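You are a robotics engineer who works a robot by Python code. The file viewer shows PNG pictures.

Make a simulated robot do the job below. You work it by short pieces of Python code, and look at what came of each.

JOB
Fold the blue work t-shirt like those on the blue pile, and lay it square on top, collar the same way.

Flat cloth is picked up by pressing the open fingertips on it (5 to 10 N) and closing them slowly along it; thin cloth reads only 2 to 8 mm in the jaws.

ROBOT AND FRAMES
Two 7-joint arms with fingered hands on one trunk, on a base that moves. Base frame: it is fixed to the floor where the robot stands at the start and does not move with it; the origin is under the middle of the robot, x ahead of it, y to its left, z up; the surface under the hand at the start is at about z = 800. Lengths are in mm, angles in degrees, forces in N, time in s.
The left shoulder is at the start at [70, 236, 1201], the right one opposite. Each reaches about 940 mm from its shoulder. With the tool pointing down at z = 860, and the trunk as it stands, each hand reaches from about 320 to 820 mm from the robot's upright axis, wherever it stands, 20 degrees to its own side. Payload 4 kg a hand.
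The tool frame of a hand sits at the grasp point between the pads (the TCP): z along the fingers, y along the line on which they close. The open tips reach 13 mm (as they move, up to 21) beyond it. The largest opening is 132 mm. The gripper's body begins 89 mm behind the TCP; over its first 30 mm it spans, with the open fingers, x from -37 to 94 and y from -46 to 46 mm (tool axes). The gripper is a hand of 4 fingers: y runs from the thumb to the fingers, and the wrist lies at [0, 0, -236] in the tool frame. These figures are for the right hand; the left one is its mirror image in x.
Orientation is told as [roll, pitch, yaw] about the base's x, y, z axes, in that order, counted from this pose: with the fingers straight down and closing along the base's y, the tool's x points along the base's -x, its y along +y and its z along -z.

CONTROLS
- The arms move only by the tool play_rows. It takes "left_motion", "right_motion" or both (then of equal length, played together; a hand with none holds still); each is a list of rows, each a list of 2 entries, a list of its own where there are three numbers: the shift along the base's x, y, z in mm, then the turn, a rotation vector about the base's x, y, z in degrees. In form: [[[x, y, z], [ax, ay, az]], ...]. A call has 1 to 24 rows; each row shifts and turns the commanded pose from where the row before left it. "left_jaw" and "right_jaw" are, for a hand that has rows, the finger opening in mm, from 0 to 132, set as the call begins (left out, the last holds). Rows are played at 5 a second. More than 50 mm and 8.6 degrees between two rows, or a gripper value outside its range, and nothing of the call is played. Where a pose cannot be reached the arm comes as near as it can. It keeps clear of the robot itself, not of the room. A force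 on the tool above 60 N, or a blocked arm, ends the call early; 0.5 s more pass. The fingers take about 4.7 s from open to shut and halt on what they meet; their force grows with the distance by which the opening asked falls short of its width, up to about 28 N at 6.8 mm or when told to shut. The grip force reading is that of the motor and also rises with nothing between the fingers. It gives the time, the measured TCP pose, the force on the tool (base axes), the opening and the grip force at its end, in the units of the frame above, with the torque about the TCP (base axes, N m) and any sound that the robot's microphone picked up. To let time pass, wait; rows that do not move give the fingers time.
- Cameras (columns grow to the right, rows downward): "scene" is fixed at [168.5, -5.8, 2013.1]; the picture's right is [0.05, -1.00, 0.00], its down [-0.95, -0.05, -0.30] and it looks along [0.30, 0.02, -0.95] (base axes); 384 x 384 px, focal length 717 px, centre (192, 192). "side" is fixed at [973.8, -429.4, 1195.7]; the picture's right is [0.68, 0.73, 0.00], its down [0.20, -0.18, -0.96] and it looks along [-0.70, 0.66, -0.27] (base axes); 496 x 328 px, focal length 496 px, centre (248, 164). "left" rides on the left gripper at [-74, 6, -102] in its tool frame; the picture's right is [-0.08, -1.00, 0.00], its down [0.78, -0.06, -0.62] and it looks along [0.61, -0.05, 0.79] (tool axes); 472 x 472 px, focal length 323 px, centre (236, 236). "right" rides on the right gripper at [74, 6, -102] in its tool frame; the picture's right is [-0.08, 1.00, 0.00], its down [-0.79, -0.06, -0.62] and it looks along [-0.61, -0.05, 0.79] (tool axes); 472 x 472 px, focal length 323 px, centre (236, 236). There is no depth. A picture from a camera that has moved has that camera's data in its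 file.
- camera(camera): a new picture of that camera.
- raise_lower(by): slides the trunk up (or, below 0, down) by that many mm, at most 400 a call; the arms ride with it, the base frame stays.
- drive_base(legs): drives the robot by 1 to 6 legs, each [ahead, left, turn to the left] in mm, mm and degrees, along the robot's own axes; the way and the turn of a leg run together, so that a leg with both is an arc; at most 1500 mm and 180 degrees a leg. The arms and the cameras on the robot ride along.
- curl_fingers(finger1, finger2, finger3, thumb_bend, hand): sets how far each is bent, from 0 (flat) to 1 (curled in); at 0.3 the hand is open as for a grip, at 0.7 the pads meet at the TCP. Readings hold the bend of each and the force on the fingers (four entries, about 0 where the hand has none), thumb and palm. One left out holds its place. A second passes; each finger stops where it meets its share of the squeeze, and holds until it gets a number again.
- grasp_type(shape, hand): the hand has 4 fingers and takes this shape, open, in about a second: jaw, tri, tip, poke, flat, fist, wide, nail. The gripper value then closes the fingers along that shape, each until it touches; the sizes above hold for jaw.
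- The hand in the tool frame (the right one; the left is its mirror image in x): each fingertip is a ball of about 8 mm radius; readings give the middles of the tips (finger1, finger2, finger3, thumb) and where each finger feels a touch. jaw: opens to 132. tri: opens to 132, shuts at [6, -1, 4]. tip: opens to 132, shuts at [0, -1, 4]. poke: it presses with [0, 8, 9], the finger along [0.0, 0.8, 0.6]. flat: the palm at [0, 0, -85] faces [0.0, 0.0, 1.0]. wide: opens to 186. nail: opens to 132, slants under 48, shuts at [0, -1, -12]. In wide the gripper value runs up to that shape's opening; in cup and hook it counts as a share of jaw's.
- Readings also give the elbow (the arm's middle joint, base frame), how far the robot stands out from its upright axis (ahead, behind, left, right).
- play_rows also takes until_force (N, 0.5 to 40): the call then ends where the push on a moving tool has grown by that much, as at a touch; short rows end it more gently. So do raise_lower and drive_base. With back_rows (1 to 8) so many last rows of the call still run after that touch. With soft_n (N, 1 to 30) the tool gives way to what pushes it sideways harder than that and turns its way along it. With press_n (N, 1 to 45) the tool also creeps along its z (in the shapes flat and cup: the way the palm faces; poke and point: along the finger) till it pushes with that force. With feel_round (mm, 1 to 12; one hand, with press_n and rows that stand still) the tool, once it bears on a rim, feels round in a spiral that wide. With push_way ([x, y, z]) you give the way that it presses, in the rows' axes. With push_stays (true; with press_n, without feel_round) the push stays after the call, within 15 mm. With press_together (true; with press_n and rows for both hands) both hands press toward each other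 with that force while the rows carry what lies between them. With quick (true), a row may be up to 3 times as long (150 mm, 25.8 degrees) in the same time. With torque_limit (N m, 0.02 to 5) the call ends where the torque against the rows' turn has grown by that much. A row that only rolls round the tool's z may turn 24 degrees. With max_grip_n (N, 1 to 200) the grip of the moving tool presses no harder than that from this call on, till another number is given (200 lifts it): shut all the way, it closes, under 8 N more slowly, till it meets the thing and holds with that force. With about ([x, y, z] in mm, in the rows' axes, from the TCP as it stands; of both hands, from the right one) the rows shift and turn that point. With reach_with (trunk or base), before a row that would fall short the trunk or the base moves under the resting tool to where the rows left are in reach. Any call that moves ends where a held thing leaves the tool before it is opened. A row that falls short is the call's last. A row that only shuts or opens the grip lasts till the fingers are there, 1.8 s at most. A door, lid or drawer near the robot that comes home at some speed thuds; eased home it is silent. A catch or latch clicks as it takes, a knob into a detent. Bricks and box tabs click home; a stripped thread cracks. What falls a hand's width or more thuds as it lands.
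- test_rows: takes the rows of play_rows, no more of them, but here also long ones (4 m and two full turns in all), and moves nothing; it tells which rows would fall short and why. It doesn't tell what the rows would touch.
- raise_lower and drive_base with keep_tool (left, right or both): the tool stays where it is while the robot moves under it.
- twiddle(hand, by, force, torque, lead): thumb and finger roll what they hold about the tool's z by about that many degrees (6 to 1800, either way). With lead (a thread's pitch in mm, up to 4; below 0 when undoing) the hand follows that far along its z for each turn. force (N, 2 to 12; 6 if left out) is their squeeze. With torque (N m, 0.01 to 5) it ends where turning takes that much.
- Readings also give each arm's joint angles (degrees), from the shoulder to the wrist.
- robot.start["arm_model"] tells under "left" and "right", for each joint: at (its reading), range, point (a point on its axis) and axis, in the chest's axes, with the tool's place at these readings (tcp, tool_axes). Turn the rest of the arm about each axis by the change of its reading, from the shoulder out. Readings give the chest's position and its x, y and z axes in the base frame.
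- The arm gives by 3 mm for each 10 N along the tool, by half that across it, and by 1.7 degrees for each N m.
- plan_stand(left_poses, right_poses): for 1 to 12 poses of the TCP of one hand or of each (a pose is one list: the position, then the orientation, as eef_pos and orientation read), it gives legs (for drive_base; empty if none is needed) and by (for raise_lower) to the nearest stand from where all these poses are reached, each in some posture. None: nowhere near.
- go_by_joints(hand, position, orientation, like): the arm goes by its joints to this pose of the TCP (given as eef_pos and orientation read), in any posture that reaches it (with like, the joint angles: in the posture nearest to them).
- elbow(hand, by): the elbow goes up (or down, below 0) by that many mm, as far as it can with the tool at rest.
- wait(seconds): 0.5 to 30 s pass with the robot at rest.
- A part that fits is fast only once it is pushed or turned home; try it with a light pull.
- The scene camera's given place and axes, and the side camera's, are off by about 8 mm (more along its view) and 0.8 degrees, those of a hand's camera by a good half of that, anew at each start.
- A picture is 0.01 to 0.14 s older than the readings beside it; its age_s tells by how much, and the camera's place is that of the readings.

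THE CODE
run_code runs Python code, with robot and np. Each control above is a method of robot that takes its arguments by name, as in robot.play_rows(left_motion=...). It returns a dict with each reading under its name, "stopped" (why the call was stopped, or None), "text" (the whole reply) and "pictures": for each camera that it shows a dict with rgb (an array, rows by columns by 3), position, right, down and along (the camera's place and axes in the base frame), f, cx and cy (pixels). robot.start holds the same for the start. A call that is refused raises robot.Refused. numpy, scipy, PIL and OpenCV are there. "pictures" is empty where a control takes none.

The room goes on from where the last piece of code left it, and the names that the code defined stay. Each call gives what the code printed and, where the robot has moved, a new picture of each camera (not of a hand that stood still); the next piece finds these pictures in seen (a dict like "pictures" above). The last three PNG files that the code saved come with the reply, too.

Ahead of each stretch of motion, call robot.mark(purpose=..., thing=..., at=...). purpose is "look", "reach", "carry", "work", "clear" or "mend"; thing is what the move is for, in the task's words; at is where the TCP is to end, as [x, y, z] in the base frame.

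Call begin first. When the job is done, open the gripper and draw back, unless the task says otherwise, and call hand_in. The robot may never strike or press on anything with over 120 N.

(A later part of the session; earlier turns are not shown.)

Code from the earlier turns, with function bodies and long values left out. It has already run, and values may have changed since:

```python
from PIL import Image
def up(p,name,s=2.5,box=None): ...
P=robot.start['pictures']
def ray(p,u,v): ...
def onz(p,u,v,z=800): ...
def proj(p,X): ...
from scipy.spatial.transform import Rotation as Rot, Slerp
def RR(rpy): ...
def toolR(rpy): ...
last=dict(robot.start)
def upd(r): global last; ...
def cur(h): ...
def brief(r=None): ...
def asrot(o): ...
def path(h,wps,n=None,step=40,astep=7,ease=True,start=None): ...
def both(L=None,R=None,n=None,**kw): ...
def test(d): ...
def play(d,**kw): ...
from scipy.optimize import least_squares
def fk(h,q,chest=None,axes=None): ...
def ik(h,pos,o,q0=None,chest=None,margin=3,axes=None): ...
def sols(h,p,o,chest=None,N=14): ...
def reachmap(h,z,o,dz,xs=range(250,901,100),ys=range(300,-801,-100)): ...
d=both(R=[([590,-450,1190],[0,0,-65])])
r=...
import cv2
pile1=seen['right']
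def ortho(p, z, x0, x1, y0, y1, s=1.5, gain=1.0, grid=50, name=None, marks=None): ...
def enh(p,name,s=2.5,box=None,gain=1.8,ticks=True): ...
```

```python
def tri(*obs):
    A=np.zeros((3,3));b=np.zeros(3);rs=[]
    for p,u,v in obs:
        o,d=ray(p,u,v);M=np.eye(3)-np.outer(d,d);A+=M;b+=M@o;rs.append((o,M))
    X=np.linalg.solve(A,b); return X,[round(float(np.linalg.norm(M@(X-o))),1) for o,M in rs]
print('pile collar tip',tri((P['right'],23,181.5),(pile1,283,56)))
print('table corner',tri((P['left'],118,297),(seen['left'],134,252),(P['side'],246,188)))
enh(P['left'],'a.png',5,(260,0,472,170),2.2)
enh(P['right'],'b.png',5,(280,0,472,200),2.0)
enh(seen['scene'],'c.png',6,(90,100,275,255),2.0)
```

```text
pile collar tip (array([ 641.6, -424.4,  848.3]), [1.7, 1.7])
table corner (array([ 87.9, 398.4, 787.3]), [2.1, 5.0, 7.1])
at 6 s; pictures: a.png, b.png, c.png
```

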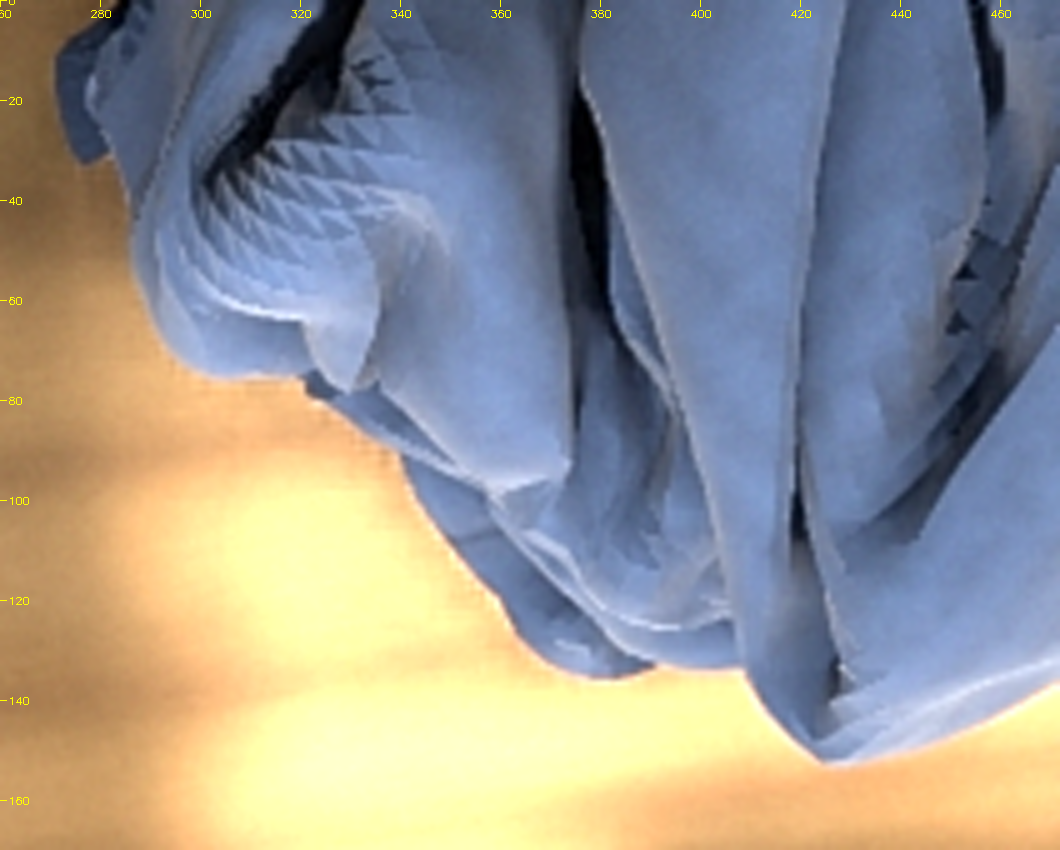

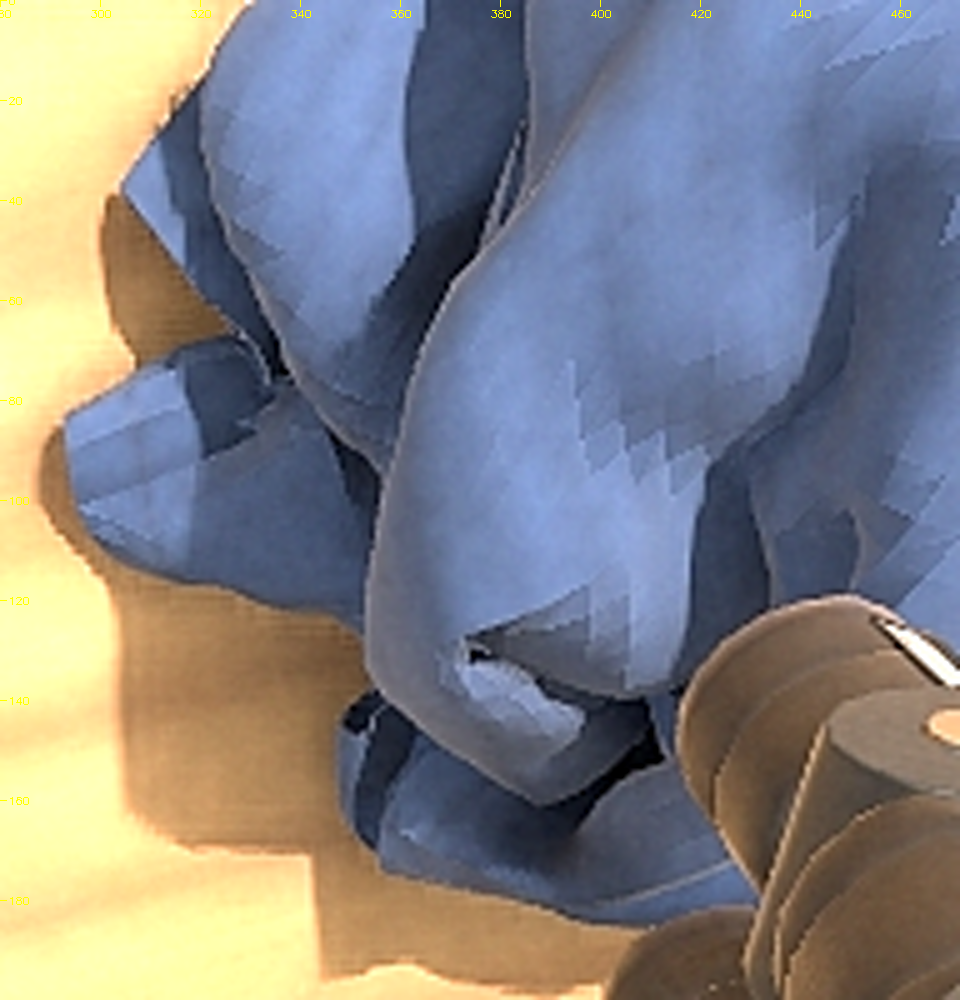

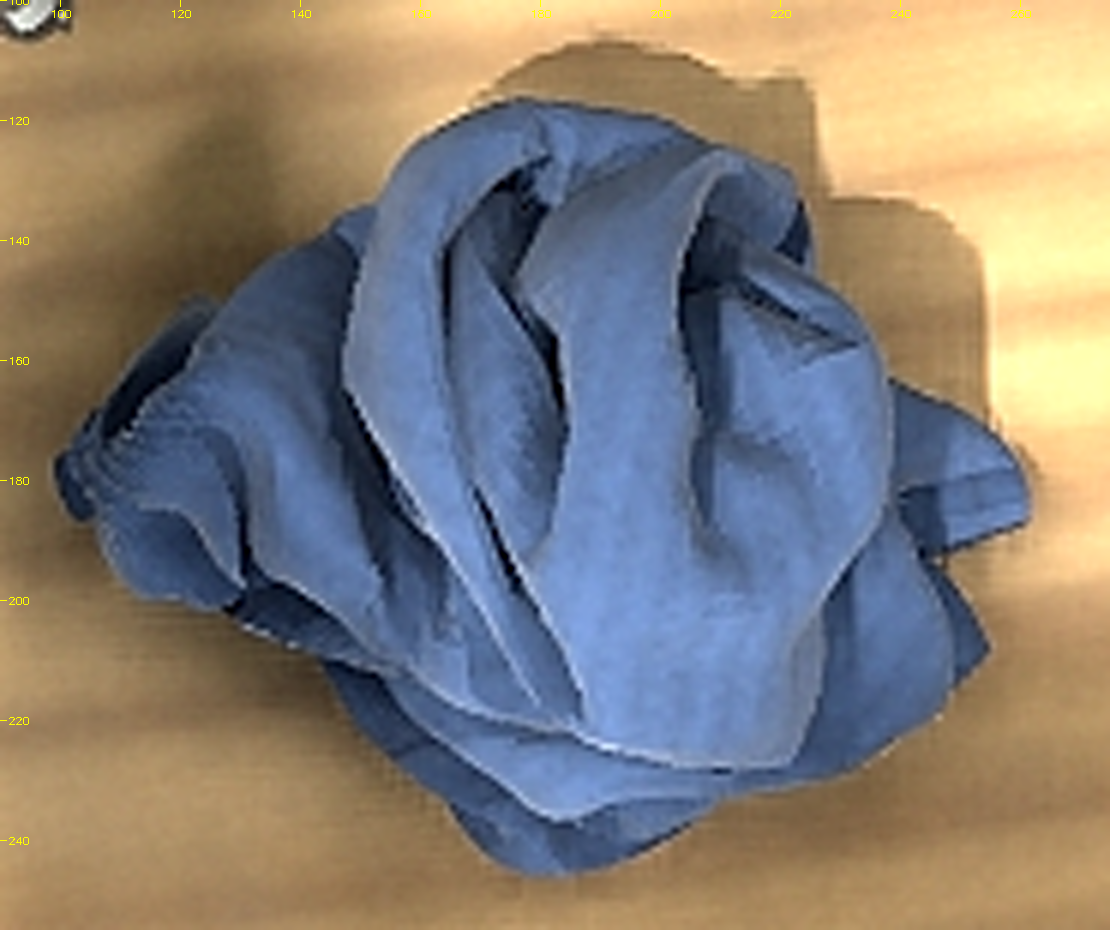

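```python
d=both(L=[([565,150,1030],[0,0,0])],R=[([590,-130,1030],[0,0,0])])
r=test(d)
if 'short' not in r['text']:
    robot.mark(purpose='reach',thing='blue work t-shirt',at=[565,150,1030])
    r=play(d)
```

```text
every row is in reach
left fingertips at the last pose, as now bent (base frame): [[587.0, 224.0, 1025.0], [564.0, 224.0, 1025.0], [541.0, 224.0, 1025.0], [564.0, 74.0, 1027.0]]
right fingertips at the last pose, as now bent (base frame): [[567.0, -56.0, 1025.0], [590.0, -56.0, 1025.0], [613.0, -56.0, 1026.0], [589.0, -205.0, 1026.0]]
t 9.3 stopped None
  left [564.1, 150.4, 1030.4] [0.2, 0.0, -0.2] F [0.1, 0.0, 0.6] open 131.9 grip 0.0 J [115.3, 22.6, -126.7, 95.1, -61.9, 20.6, -110.1]
  right [589.8, -130.0, 1030.3] [-0.1, 0.0, -0.4] F [-0.3, -0.1, -0.4] open 131.9 grip 0.0 J [112.8, 18.2, -125.2, 87.1, -63.3, 22.7, 67.9]
at 9 s; pictures: scene, right, left, side
```

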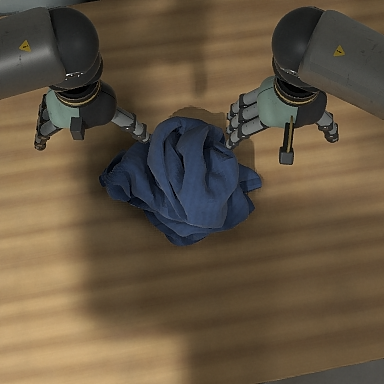

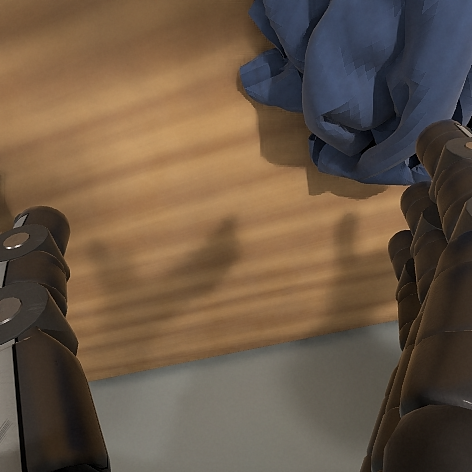

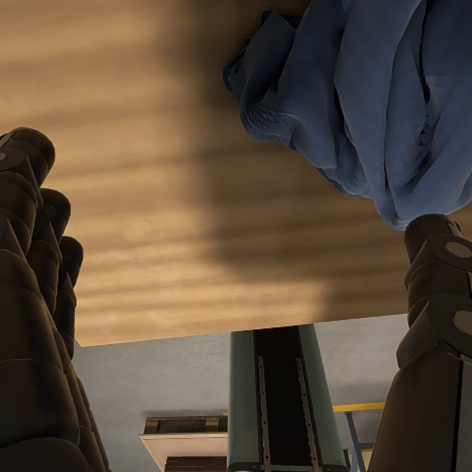

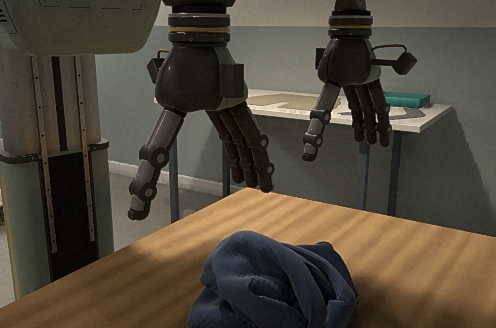

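```python
def enh(p,name,s=2.5,box=None,gain=1.8,ticks=True,gamma=1.0,marks=None):
    a=np.clip(255*((p['rgb'].astype(float)*gain/255)**gamma),0,255).astype(np.uint8)
    box=box or (0,0,a.shape[1],a.shape[0])
    a=cv2.resize(a[box[1]:box[3],box[0]:box[2]],None,fx=s,fy=s,interpolation=cv2.INTER_CUBIC)
    if ticks:
        for u in range((box[0]+19)//20*20,box[2],20):
            c=int((u-box[0])*s); cv2.line(a,(c,0),(c,6),(255,255,0),1); cv2.putText(a,str(u),(c-10,17),0,0.35,(255,255,0),1)
        for v in range((box[1]+19)//20*20,box[3],20):
            c=int((v-box[1])*s); cv2.line(a,(0,c),(6,c),(255,255,0),1); cv2.putText(a,str(v),(8,c+4),0,0.35,(255,255,0),1)
    for m in marks or []:
        u,v=proj(p,m); cv2.drawMarker(a,(int((u-box[0])*s),int((v-box[1])*s)),(255,0,0),cv2.MARKER_CROSS,12,1)
    if name: Image.fromarray(a).save(name)
    return a
enh(seen['left'],'a.png',4.5,(210,0,472,240),3.0)
enh(seen['right'],'b.png',4.5,(220,0,472,210),2.2)
enh(seen['side'],'c.png',5,(170,215,380,328),3.0)
h1=dict(seen)
```

```text
at 9 s; pictures: a.png, b.png, c.png
```

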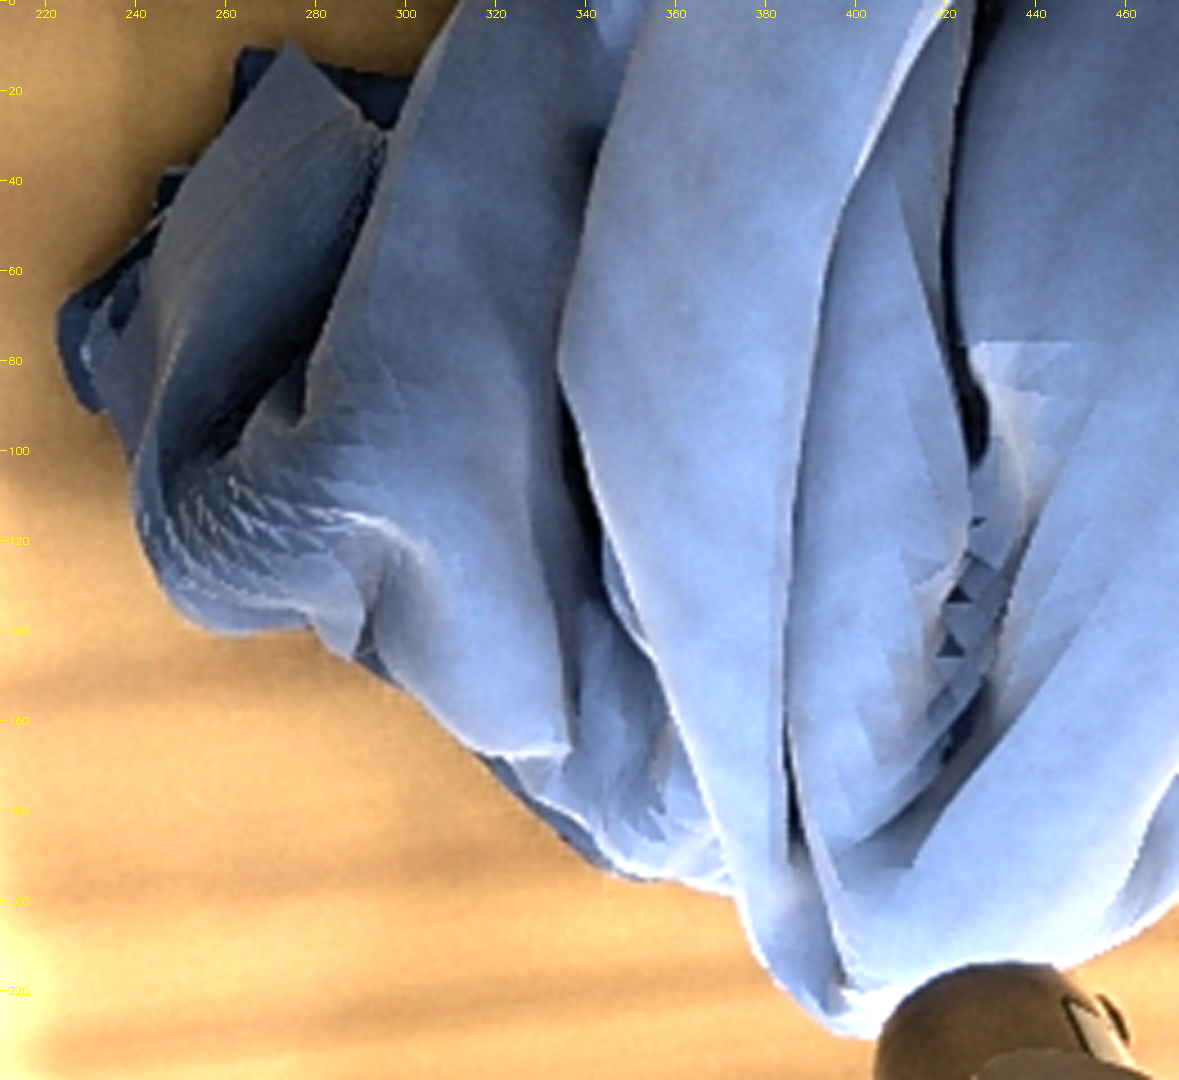

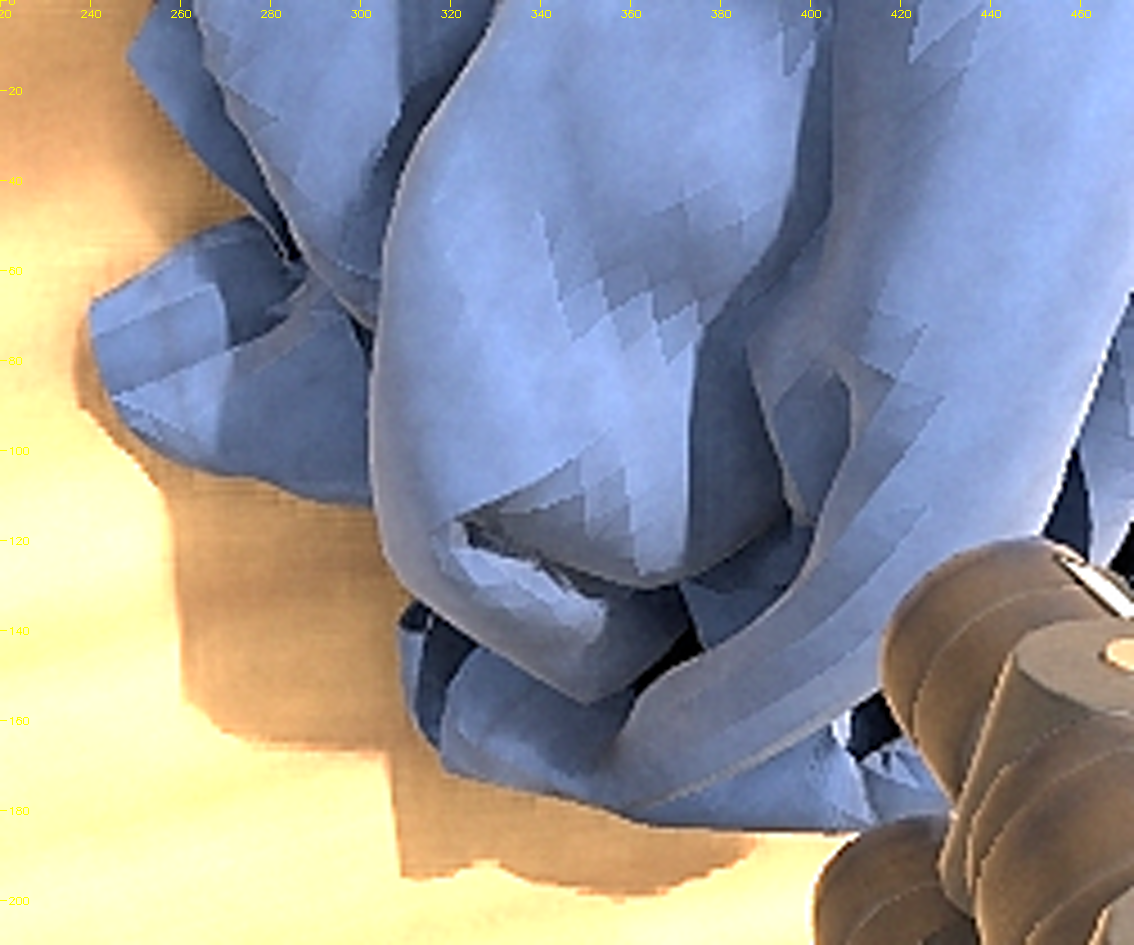

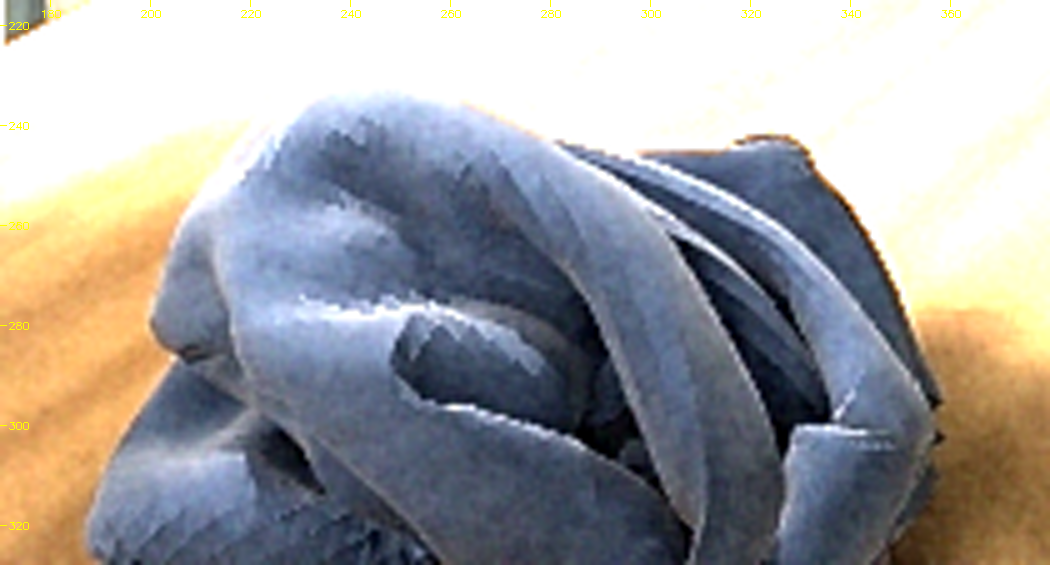

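```python
Sc=h1['scene']
print('L corner',tri((h1['left'],275,9.5),(Sc,124,149)))
print('L lobe pt',tri((h1['left'],289,146),(P['left'],331,78),(Sc,130.5,198)))
print('L lobe top',tri((h1['left'],295,116),(P['left'],343,41)))
print('L low tab',tri((h1['left'],230,91),(P['left'],277,32),(Sc,102,186.5)))
print('L lobe left',tri((h1['left'],248,133),(P['left'],294,70),(Sc,111,196)))
print('R tab a',tri((h1['right'],240,68),(P['right'],293,83),(Sc,261,187)))
print('R tab b',tri((h1['right'],245,89),(P['right'],295,101),(Sc,260,178)))
print('R corner',tri((h1['right'],248,13),(P['right'],304,37),(Sc,255,208)))
print('R hole',tri((h1['right'],323,116),(P['right'],374,128),(Sc,233,157.5)))
```

```text
L corner (array([620. , 131.5, 825.2]), [7.7, 7.7])
L lobe pt (array([523.9, 106. , 854.8]), [6.2, 6.2, 12.4])
L lobe top (array([563.3, 106.8, 887.6]), [0.4, 0.4])
L low tab (array([555. , 161.9, 807.8]), [6.3, 6.3, 12.5])
L lobe left (array([527.6, 142. , 840.5]), [5.5, 5.1, 10.5])
R tab a (array([ 588.7, -117.3,  743. ]), [8.5, 5.0, 5.6])
R tab b (array([ 609.5, -114.2,  741.1]), [7.9, 5.7, 6.7])
R corner (array([ 541.4, -106.7,  752.7]), [7.7, 3.3, 4.8])
R hole (array([605.5, -55.3, 859.9]), [5.1, 5.2, 7.7])
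at 9 s; pictures: none, as the robot has not moved
```

```python
def tips(r,h):
    return np.array(r[h+'_eef_pos'])+np.array(r[h+'_fingertips'])@toolR(r[h+'_orientation']).T
st=robot.start; st1=dict(last)
T0=np.vstack([tips(st,'left'),tips(st,'right')]); T1=np.vstack([tips(st1,'left'),tips(st1,'right')])
a=enh(P['scene'],None,3.2,(0,90,384,180),1.6,marks=list(T0)); b=enh(h1['scene'],None,3.2,(0,90,384,180),1.6,marks=list(T1))
Image.fromarray(np.vstack([a,b])).save('a.png')
a=enh(P['side'],None,3.2,(40,40,420,240),2.2,marks=list(T0)); b=enh(h1['side'],None,3.2,(40,100,420,240),2.2,marks=list(T1))
Image.fromarray(np.vstack([a,b])).save('b.png')
a=enh(h1['left'],None,2.4,(0,100,472,300),2.5,marks=list(T1[:4])); b=enh(h1['right'],None,2.4,(0,100,472,300),2.5,marks=list(T1[4:]))
Image.fromarray(np.vstack([a,b])).save('c.png')
print(proj(P['scene'],T0));print(proj(h1['scene'],T1));print(proj(P['side'],T0));print(proj(h1['side'],T1))
```

```text
[[  5.4 118. ]
 [  3.9 133.7]
 [  1.  148.9]
 [113.2 138.9]
 [278.1 147.4]
 [278.2 132. ]
 [278.7 117.4]
 [383.  137.7]]
[[ 52.8 116.1]
 [ 51.6 130.5]
 [ 49.3 144.4]
 [152.  135.3]
 [239.8 137.9]
 [240.3 123.2]
 [241.  109.3]
 [340.8 128.7]]
[[387.6  83.5]
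 [374.8  82.7]
 [363.3  81. ]
 [315.2  90.3]
 [193.4 150.2]
 [206.6 154.1]
 [219.8 157.4]
 [ 72.8 181.7]]
[[390.5 141.8]
 [377.  139.8]
 [364.9 136.9]
 [314.4 156.1]
 [244.4 176.9]
 [258.5 181.4]
 [272.6 185.4]
 [142.7 212. ]]
at 9 s; pictures: a.png, b.png, c.png
```

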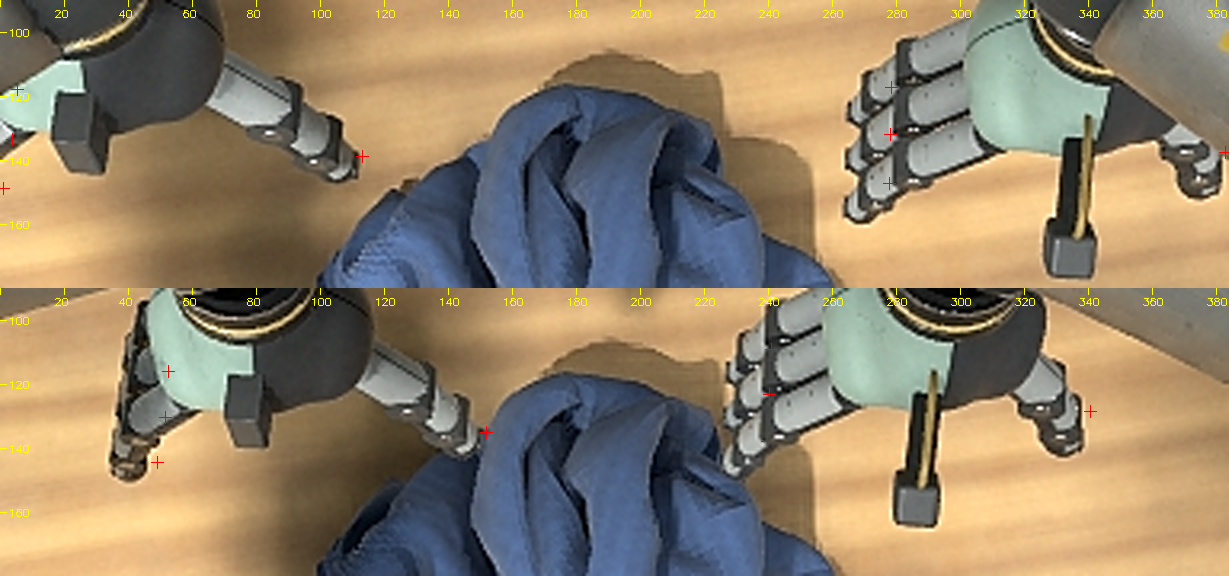

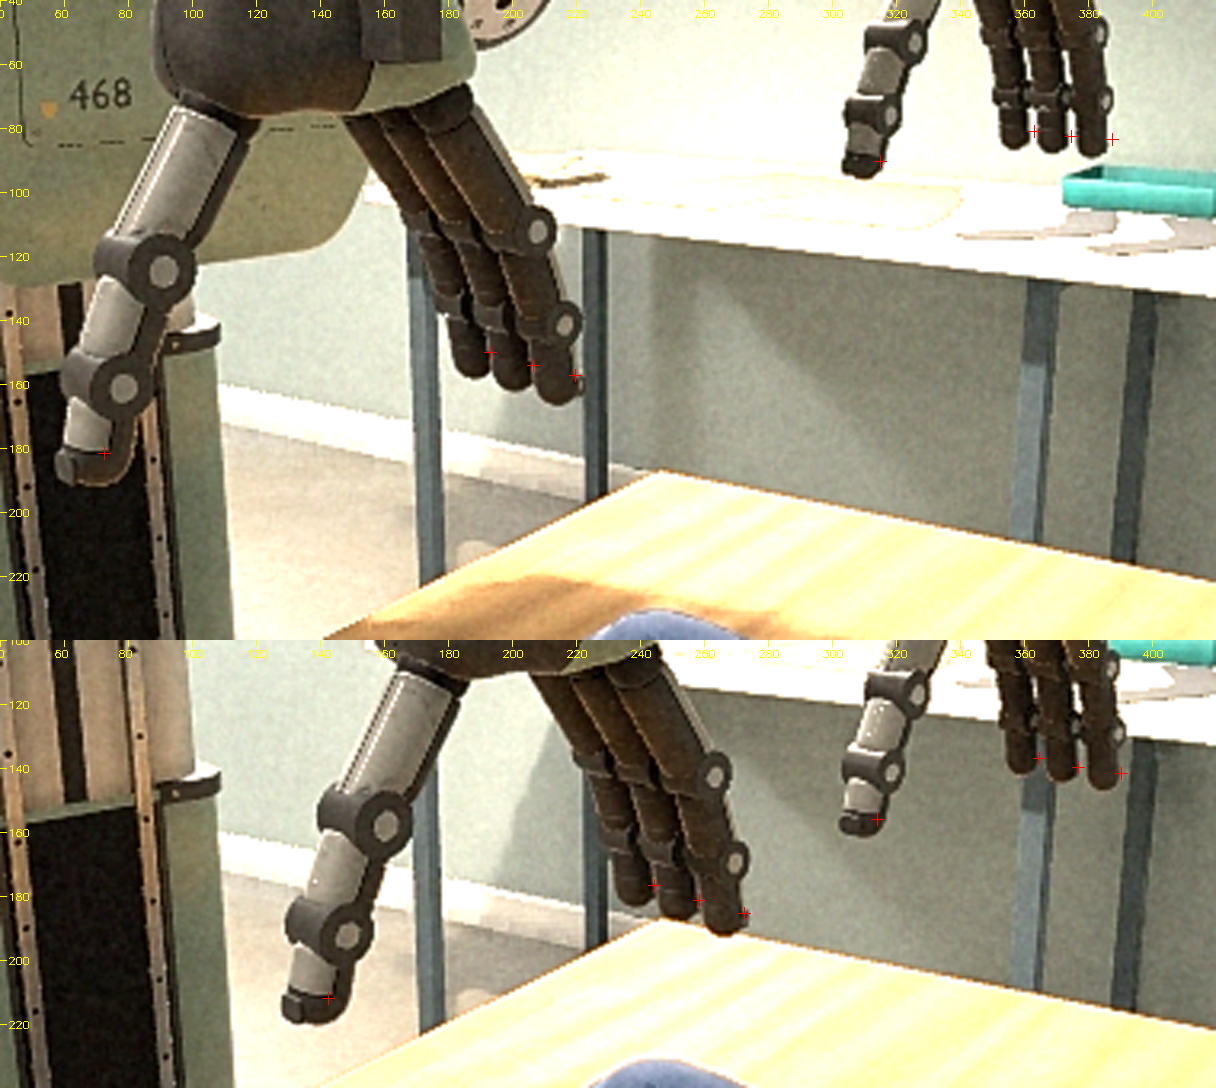

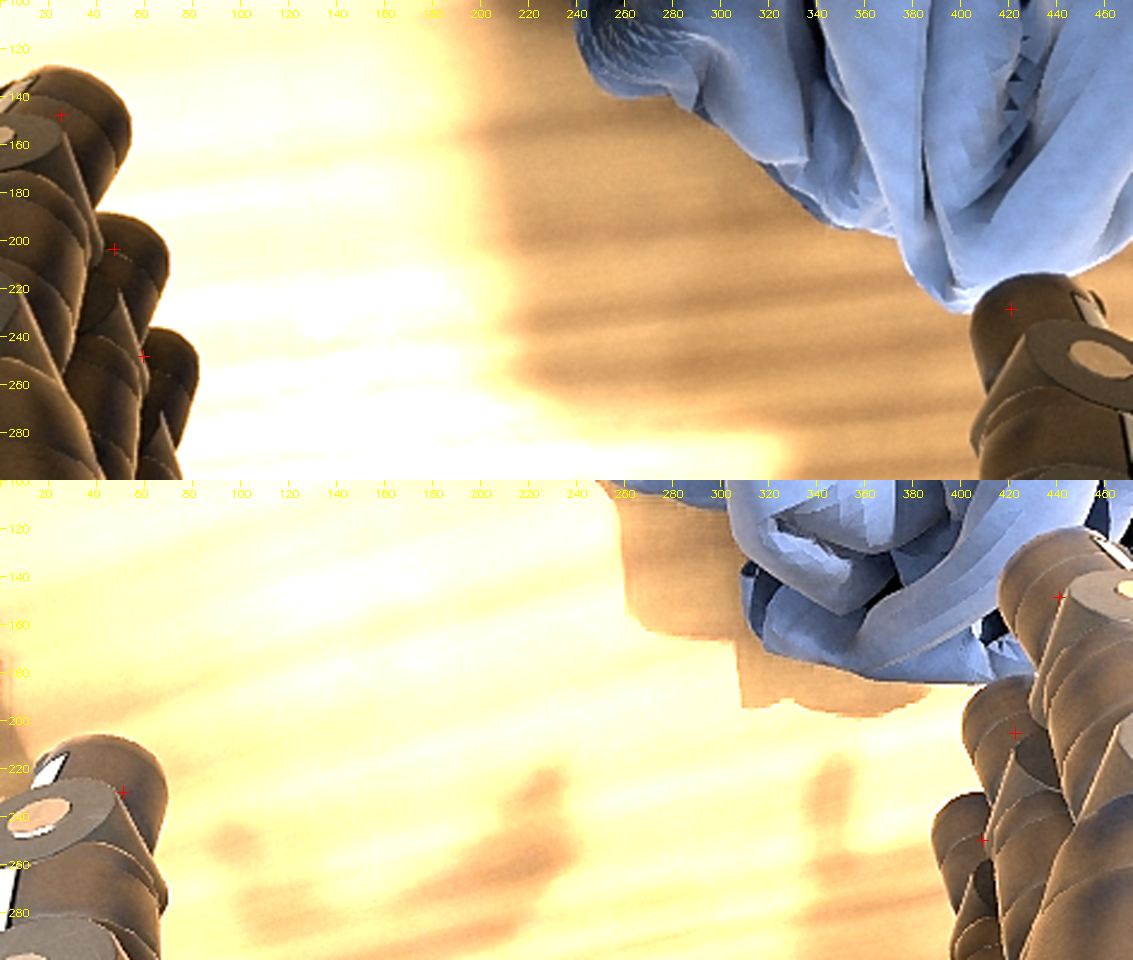

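```python
CAL={k:np.zeros(6) for k in('scene','side','left','right')}
def cal(p,name,c=None):
    c=CAL[name] if c is None else c
    B=np.array([p['right'],p['down'],p['along']],float).T
    q=dict(p); B2=B@Rot.from_rotvec(np.radians(c[3:])).as_matrix()
    q['position']=np.array(p['position'],float)+B@c[:3]; q['right'],q['down'],q['along']=B2.T
    return q
known=[]
for X,uv in zip(T0[3:],[(106.5,141.5),(268.5,154.5),(268.5,139),(269,124.5),(374.5,145.5)]): known.append((P['scene'],'scene',X,uv))
for X,uv in zip(T1[2:],[(40.5,145),(145,137.5),(230.5,144),(231,129.5),(231.5,115.5),(332.5,136.5)]): known.append((h1['scene'],'scene',X,uv))
for X,uv in zip(T0,[(381,84),(368.5,82.5),(356.5,82),(309.5,91),(187.5,152),(200,155.5),(213.5,159.5),(68,184)]): known.append((P['side'],'side',X,uv))
for X,uv in zip(T1,[(384.5,142),(371.5,139.5),(359,137),(309.5,156.5),(238,177.5),(251.5,181.5),(266,186.5),(138,213)]): known.append((h1['side'],'side',X,uv))
HL,HR,PL,PR=(h1['left'],'left'),(h1['right'],'right'),(P['left'],'left'),(P['right'],'right');SC=(Sc,'scene');SD=(h1['side'],'side')
ties=[[(*HL,275,9.5),(*SC,124,149)],[(*HL,289,146),(*PL,331,78),(*SC,130.5,198)],[(*HL,230,91),(*PL,277,32),(*SC,102,186.5)],
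[(*HR,240,68),(*PR,293,83),(*SC,261,187)],[(*HR,245,89),(*PR,295,101),(*SC,260,178)],[(*HR,248,13),(*PR,304,37),(*SC,255,208)],
[(*HR,323,116),(*PR,374,128),(*SC,233,157.5),(*SD,248,287)],[(*PL,118,297),(*HL,80,346),(*SD,246,187)],[(*PR,23,181.5),(pile1,'right',283,56)]]
tiez=[None,None,None,None,None,None,None,800,None]
# table edge points (pixel on an edge): near, far, left
edges={'near':[(*SC,260,383.5),(*SC,383,358),(*PL,118,297),(*PL,410,264),(*HL,80,346),(*HL,405,314),(*SD,246,187),(*SD,0,308),(pile1,'right',92,279),(pile1,'right',29,0)],
       'far':[(P['scene'],'scene',30,13),(P['scene'],'scene',100,0),(*PR,88,377),(*PR,397,315),(*HR,90,380),(*HR,397,321)]}
def fit():
    names=list(CAL)
    X0=[tri(*[(p,u,v) for p,n,u,v in t])[0] for t in ties]
    def f(x):
        C={n:x[6*i:6*i+6] for i,n in enumerate(names)}; r=[]
        th,dn,df,zt=x[24:28]; nrm=np.array([np.cos(np.radians(th)),np.sin(np.radians(th)),0])
        for n in names:
            k=1 if n in('scene','side') else .6
            r+=list(C[n]/(k*np.array([6,6,12,.7,.7,.7])))
        for p,n,X,uv in known: r+=list((proj(cal(p,n,C[n]),X)-uv)/2.0)
        for i,t in enumerate(ties):
            X=x[28+3*i:31+3*i]
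            for p,n,u,v in t: r+=list((proj(cal(p,n,C[n]),X)-(u,v))/(1.0 if n in('scene','side') else 2.5))
            if tiez[i]: r.append((X[2]-zt)/1)
        for e,dd in(('near',dn),('far',df)):
            for p,n,u,v in edges[e]: r.append((onz(cal(p,n,C[n]),u,v,zt)@nrm-dd)/5)
        r.append((zt-800)/6)
        return np.array(r)
    s=least_squares(f,np.concatenate([np.zeros(24),[14,195,950,800],np.ravel(X0)]))
    for i,n in enumerate(names): CAL[n]=s.x[6*i:6*i+6]; print(n,CAL[n].round(2).tolist())
    print('table',s.x[24:28],'rms',np.sqrt(np.mean(s.fun**2))); print(s.x[28:].reshape(-1,3))
    return s
s=fit()
```

```text
scene [1.49, 0.05, -4.18, 0.37, 0.67, -0.96]
side [2.26, -0.58, -3.18, 0.04, 0.45, 0.24]
left [0.13, 0.79, 1.17, -0.1, 0.04, -0.24]
right [1.74, -1.42, 0.8, 0.24, -0.14, 0.01]
table [ 14.3 198.  958.9 801.6] rms 0.3562687032203253
[[ 622.2  124.4  828.7]
 [ 525.1  101.   854.5]
 [ 556.   157.1  811.1]
 [ 573.  -123.3  815.3]
 [ 590.6 -120.7  813.9]
 [ 533.8 -114.1  814.7]
 [ 593.9  -66.6  897.5]
 [ 104.   392.4  801.5]
 [ 640.3 -422.4  847.2]]
at 9 s; pictures: none, as the robot has not moved
```

```python
def C(name): return cal(seen[name],name)
d=both(L=[([572,140,930],[0,0,85]),([572,133,850],[0,0,90])],R=[([590,-135,920],[0,0,85]),([590,-117,835],[0,0,90])])
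r=test(d)
if 'short' not in r['text']:
    robot.mark(purpose='reach',thing='blue work t-shirt',at=[572,133,850])
    r=play(d,left_jaw=120,right_jaw=55)
```

```text
every row is in reach
left fingertips at the last pose, as now bent (base frame): [[498.0, 156.0, 845.0], [498.0, 133.0, 845.0], [498.0, 110.0, 845.0], [648.0, 133.0, 846.0]]
right fingertips at the last pose, as now bent (base frame): [[516.0, -140.0, 830.0], [515.0, -117.0, 831.0], [515.0, -94.0, 831.0], [664.0, -117.0, 831.0]]
t 13.2 stopped None
  left [571.7, 133.3, 849.7] [-0.2, 0.0, 90.4] F [0.1, 0.0, 0.4] open 119.3 grip 0.1 J [88.4, 19.0, -119.6, 78.6, -59.9, 3.9, -28.5]
  right [589.6, -116.0, 835.8] [0.4, -0.1, 90.4] F [0.1, -0.4, -0.1] open 55.1 grip 0.1 J [90.1, 11.7, -128.3, 71.5, -53.2, 11.6, -26.8]
at 13 s; pictures: scene, right, left, side
```

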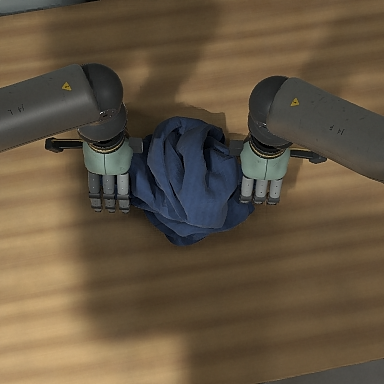

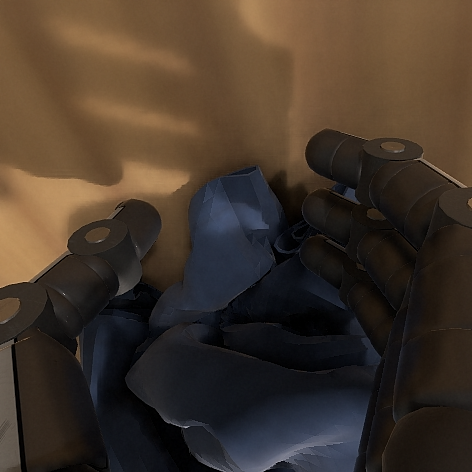

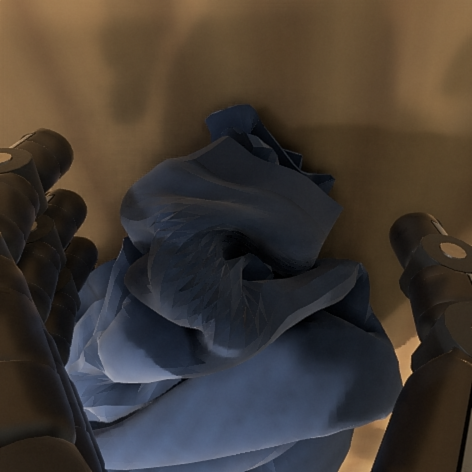

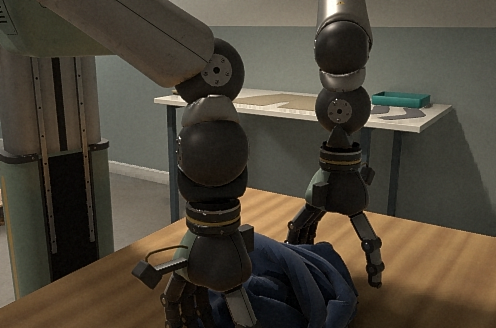

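```python
enh(C('left'),'a.png',3,(70,80,420,420),3.0,gamma=0.9,marks=[cur('left')[0]])
enh(C('right'),'b.png',3,(70,100,420,420),3.0,gamma=0.9,marks=[cur('right')[0],[589.6,-116,805]])
```

```text
at 13 s; pictures: a.png, b.png
```

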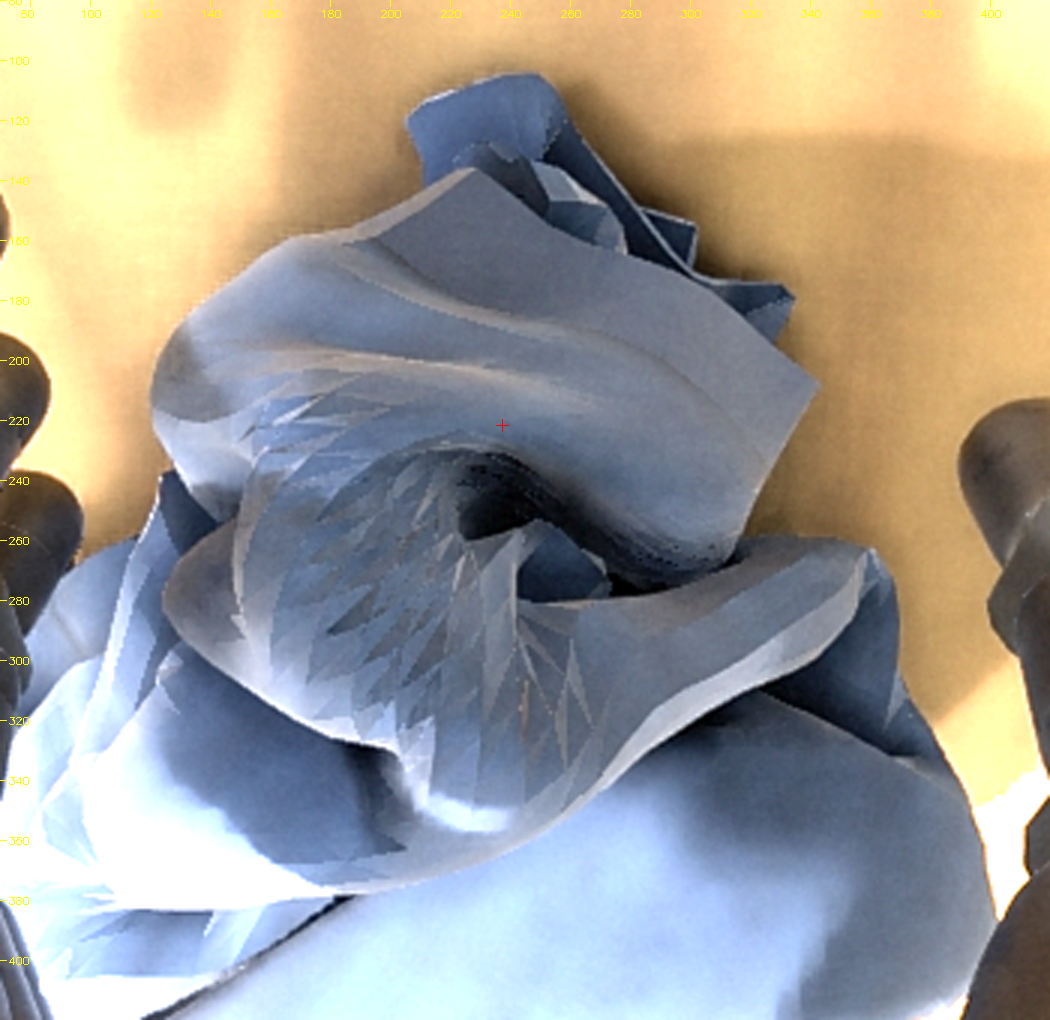

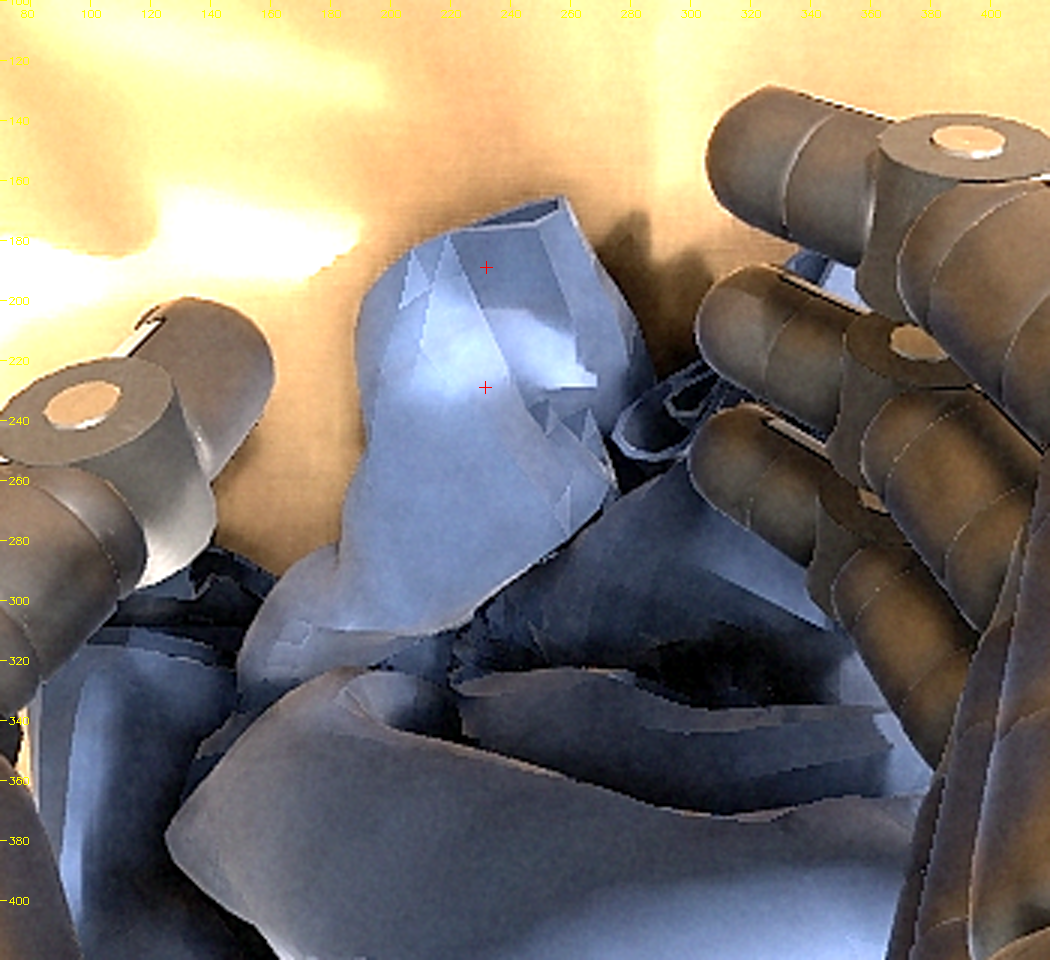

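```python
Z=[[0,0,0],[0,0,0]]
robot.mark(purpose='reach',thing='blue work t-shirt',at=[588,-109,818])
r=play({'right_motion':[[[-1,4,-6],[0,0,0]],[[-1,3,-5],[0,0,0]]]+[[[0,0,-3],[0,0,0]]]*7},until_force=4)
print(r['text'])
```

```text
t 14.8 stopped stopped in row 5 (right hand): the force on the tool changed by as much as was asked; the commanded pose now lies on the row's line, as far along as the tool got
  left [572.0, 133.1, 849.6] [-0.2, 0.0, 90.3] F [0.2, -0.1, 0.5] open 119.3 grip 0.1 J [88.4, 19.0, -119.6, 78.5, -59.9, 3.9, -28.6]
  right [587.9, -109.8, 822.7] [0.6, -0.2, 90.4] F [0.0, -1.1, 2.6] open 55.3 grip 0.0 J [88.4, 10.5, -128.4, 69.5, -52.7, 11.4, -27.0]
t: 14.8
left_eef_pos: [572.0, 133.1, 849.6]
left_orientation: [-0.2, 0.0, 90.3]
left_contact_force: [0.2, -0.1, 0.5]
left_moment: [0.02, 0.03, -0.01]
left_opening: 119.3
left_finger_force: 0.1
left_shape: jaw
left_bend: [0.34, 0.34, 0.34, 0.34]
left_finger forces: [0.0, 0.0, 0.0, 0.0, 0.0, 0.0]
left_fingertips: [[-23.4, 67.7, 5.3], [0.0, 68.0, 5.0], [22.7, 67.4, 5.2], [0.3, -69.8, 3.6]]
left_joint angles: [88.4, 19.0, -119.6, 78.5, -59.9, 3.9, -28.6]
left_elbow: [406.8, 323.1, 1304.0]
right_eef_pos: [587.9, -109.8, 822.7]
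right_orientation: [0.6, -0.2, 90.4]
right_contact_force: [0.0, -1.1, 2.6]
right_moment: [0.12, 0.09, 0.03]
right_opening: 55.3
right_finger_force: 0.0
right_shape: jaw
right_bend: [0.53, 0.53, 0.53, 0.53]
right_finger forces: [0.0, 0.0, 0.0, 0.0, 0.0, 0.1]
right_fingertips: [[22.6, 34.9, 4.6], [-0.2, 35.0, 4.9], [-22.9, 35.1, 5.9], [0.3, -36.2, 3.4]]
right_joint angles: [88.4, 10.5, -128.4, 69.5, -52.7, 11.4, -27.0]
right_elbow: [415.1, -275.0, 1300.1]
right joints allow a turn about the tool's z of: [220.0, -150.0]
trunk travel left (down, up): [-808.0, 132.0]
robot x, y, heading: [-0.8, 1.1, 0.1]
stands out: [660.0, 290.0, 410.0, 360.0]
chest position: [5.9, 0.2, 1328.4]
chest axes: [[1.0, 0.0, -0.0044], [0.0, 1.0, -0.0002], [0.0044, 0.0002, 1.0]]
stopped in row 5 (right hand): the force on the tool changed by as much as was asked; the commanded pose now lies on the row's line, as far along as the tool got
at 15 s; pictures: scene, right, side
```

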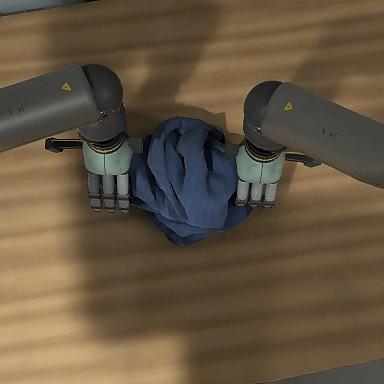

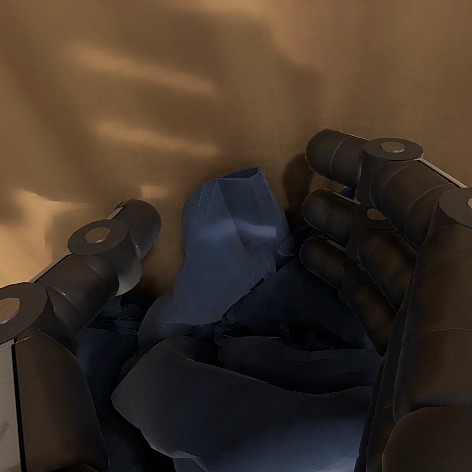

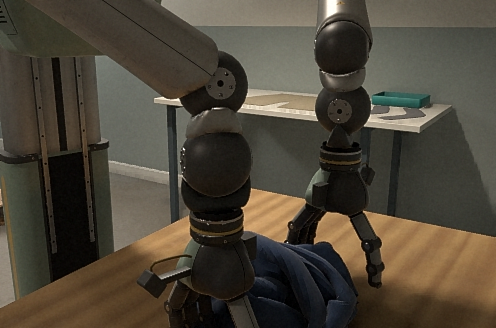

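```python
dn=lambda z:[[0,0,z],[0,0,0]]
r=play({'left_motion':[dn(-3),dn(-3)]+[Z]*21,'right_motion':[dn(-2),dn(-2)]+[Z]*21},left_jaw=0,right_jaw=0)
for h in('left','right'): print(r[h+'_finger forces'],r[h+'_fingertips'])
```

```text
t 20.3 stopped None
  left [572.2, 133.3, 844.1] [-0.2, 0.0, 90.3] F [-0.4, -0.3, 0.8] open 0.0 grip 20.1 J [87.8, 18.7, -119.8, 77.8, -59.4, 3.8, -29.0]
  right [588.0, -109.7, 818.3] [0.4, -0.1, 90.4] F [0.0, 0.1, 1.9] open 0.0 grip 27.8 J [87.9, 10.3, -128.5, 69.1, -52.4, 11.1, -27.1]
[0.0, 0.1, 0.0, 0.1, 0.0, 0.0] [[-23.4, 2.0, 6.0], [0.4, 6.4, 6.6], [23.5, 3.0, 5.5], [-0.1, -14.3, 4.9]]
[0.1, 0.1, 0.1, 0.0, 0.0, 0.0] [[22.8, -13.9, -2.0], [0.5, 11.3, 7.7], [-22.8, -0.4, 1.1], [0.2, -4.7, 1.0]]
at 20 s; pictures: scene, right, left, side
```

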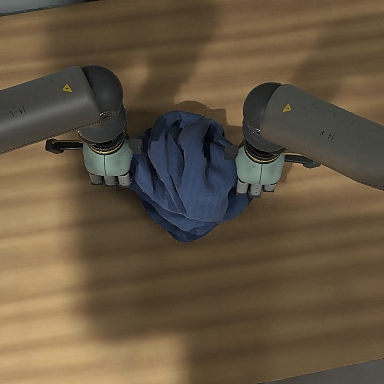

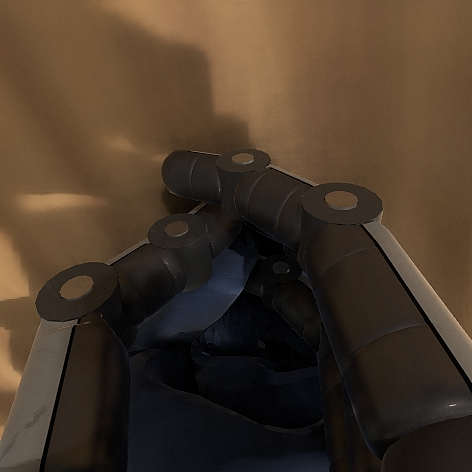

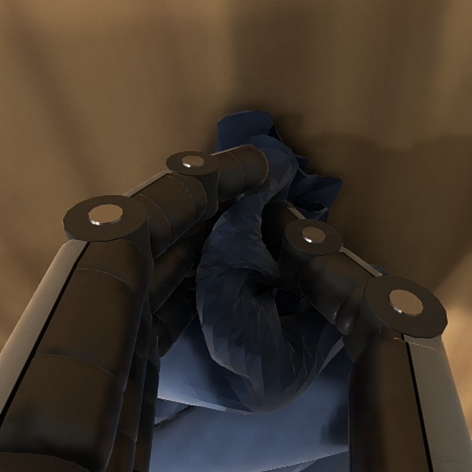

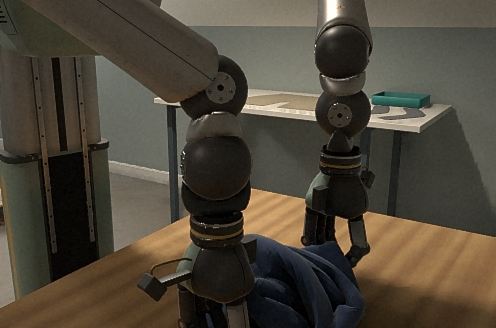

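```python
robot.mark(purpose='work',thing='blue work t-shirt (open out the heap)',at=[560,210,1120])
d=both(L=[([570,150,920],None),([560,210,1120],None)],R=[([585,-125,900],None),([565,-190,1120],None)],step=25)
r=play(d)
```

```text
t 24.2 stopped None
  left [560.0, 209.9, 1119.9] [-0.2, -0.2, 90.4] F [0.0, -0.4, -0.9] open 0.0 grip 27.9 J [124.4, 31.4, -123.6, 97.0, -72.4, 26.5, -28.5]
  right [564.8, -190.3, 1120.2] [0.5, -0.4, 90.2] F [-0.1, 0.0, -1.1] open 0.0 grip 28.5 J [122.3, 29.2, -121.0, 94.4, -73.6, 27.1, -28.8]
at 24 s; pictures: scene, right, left, side
```

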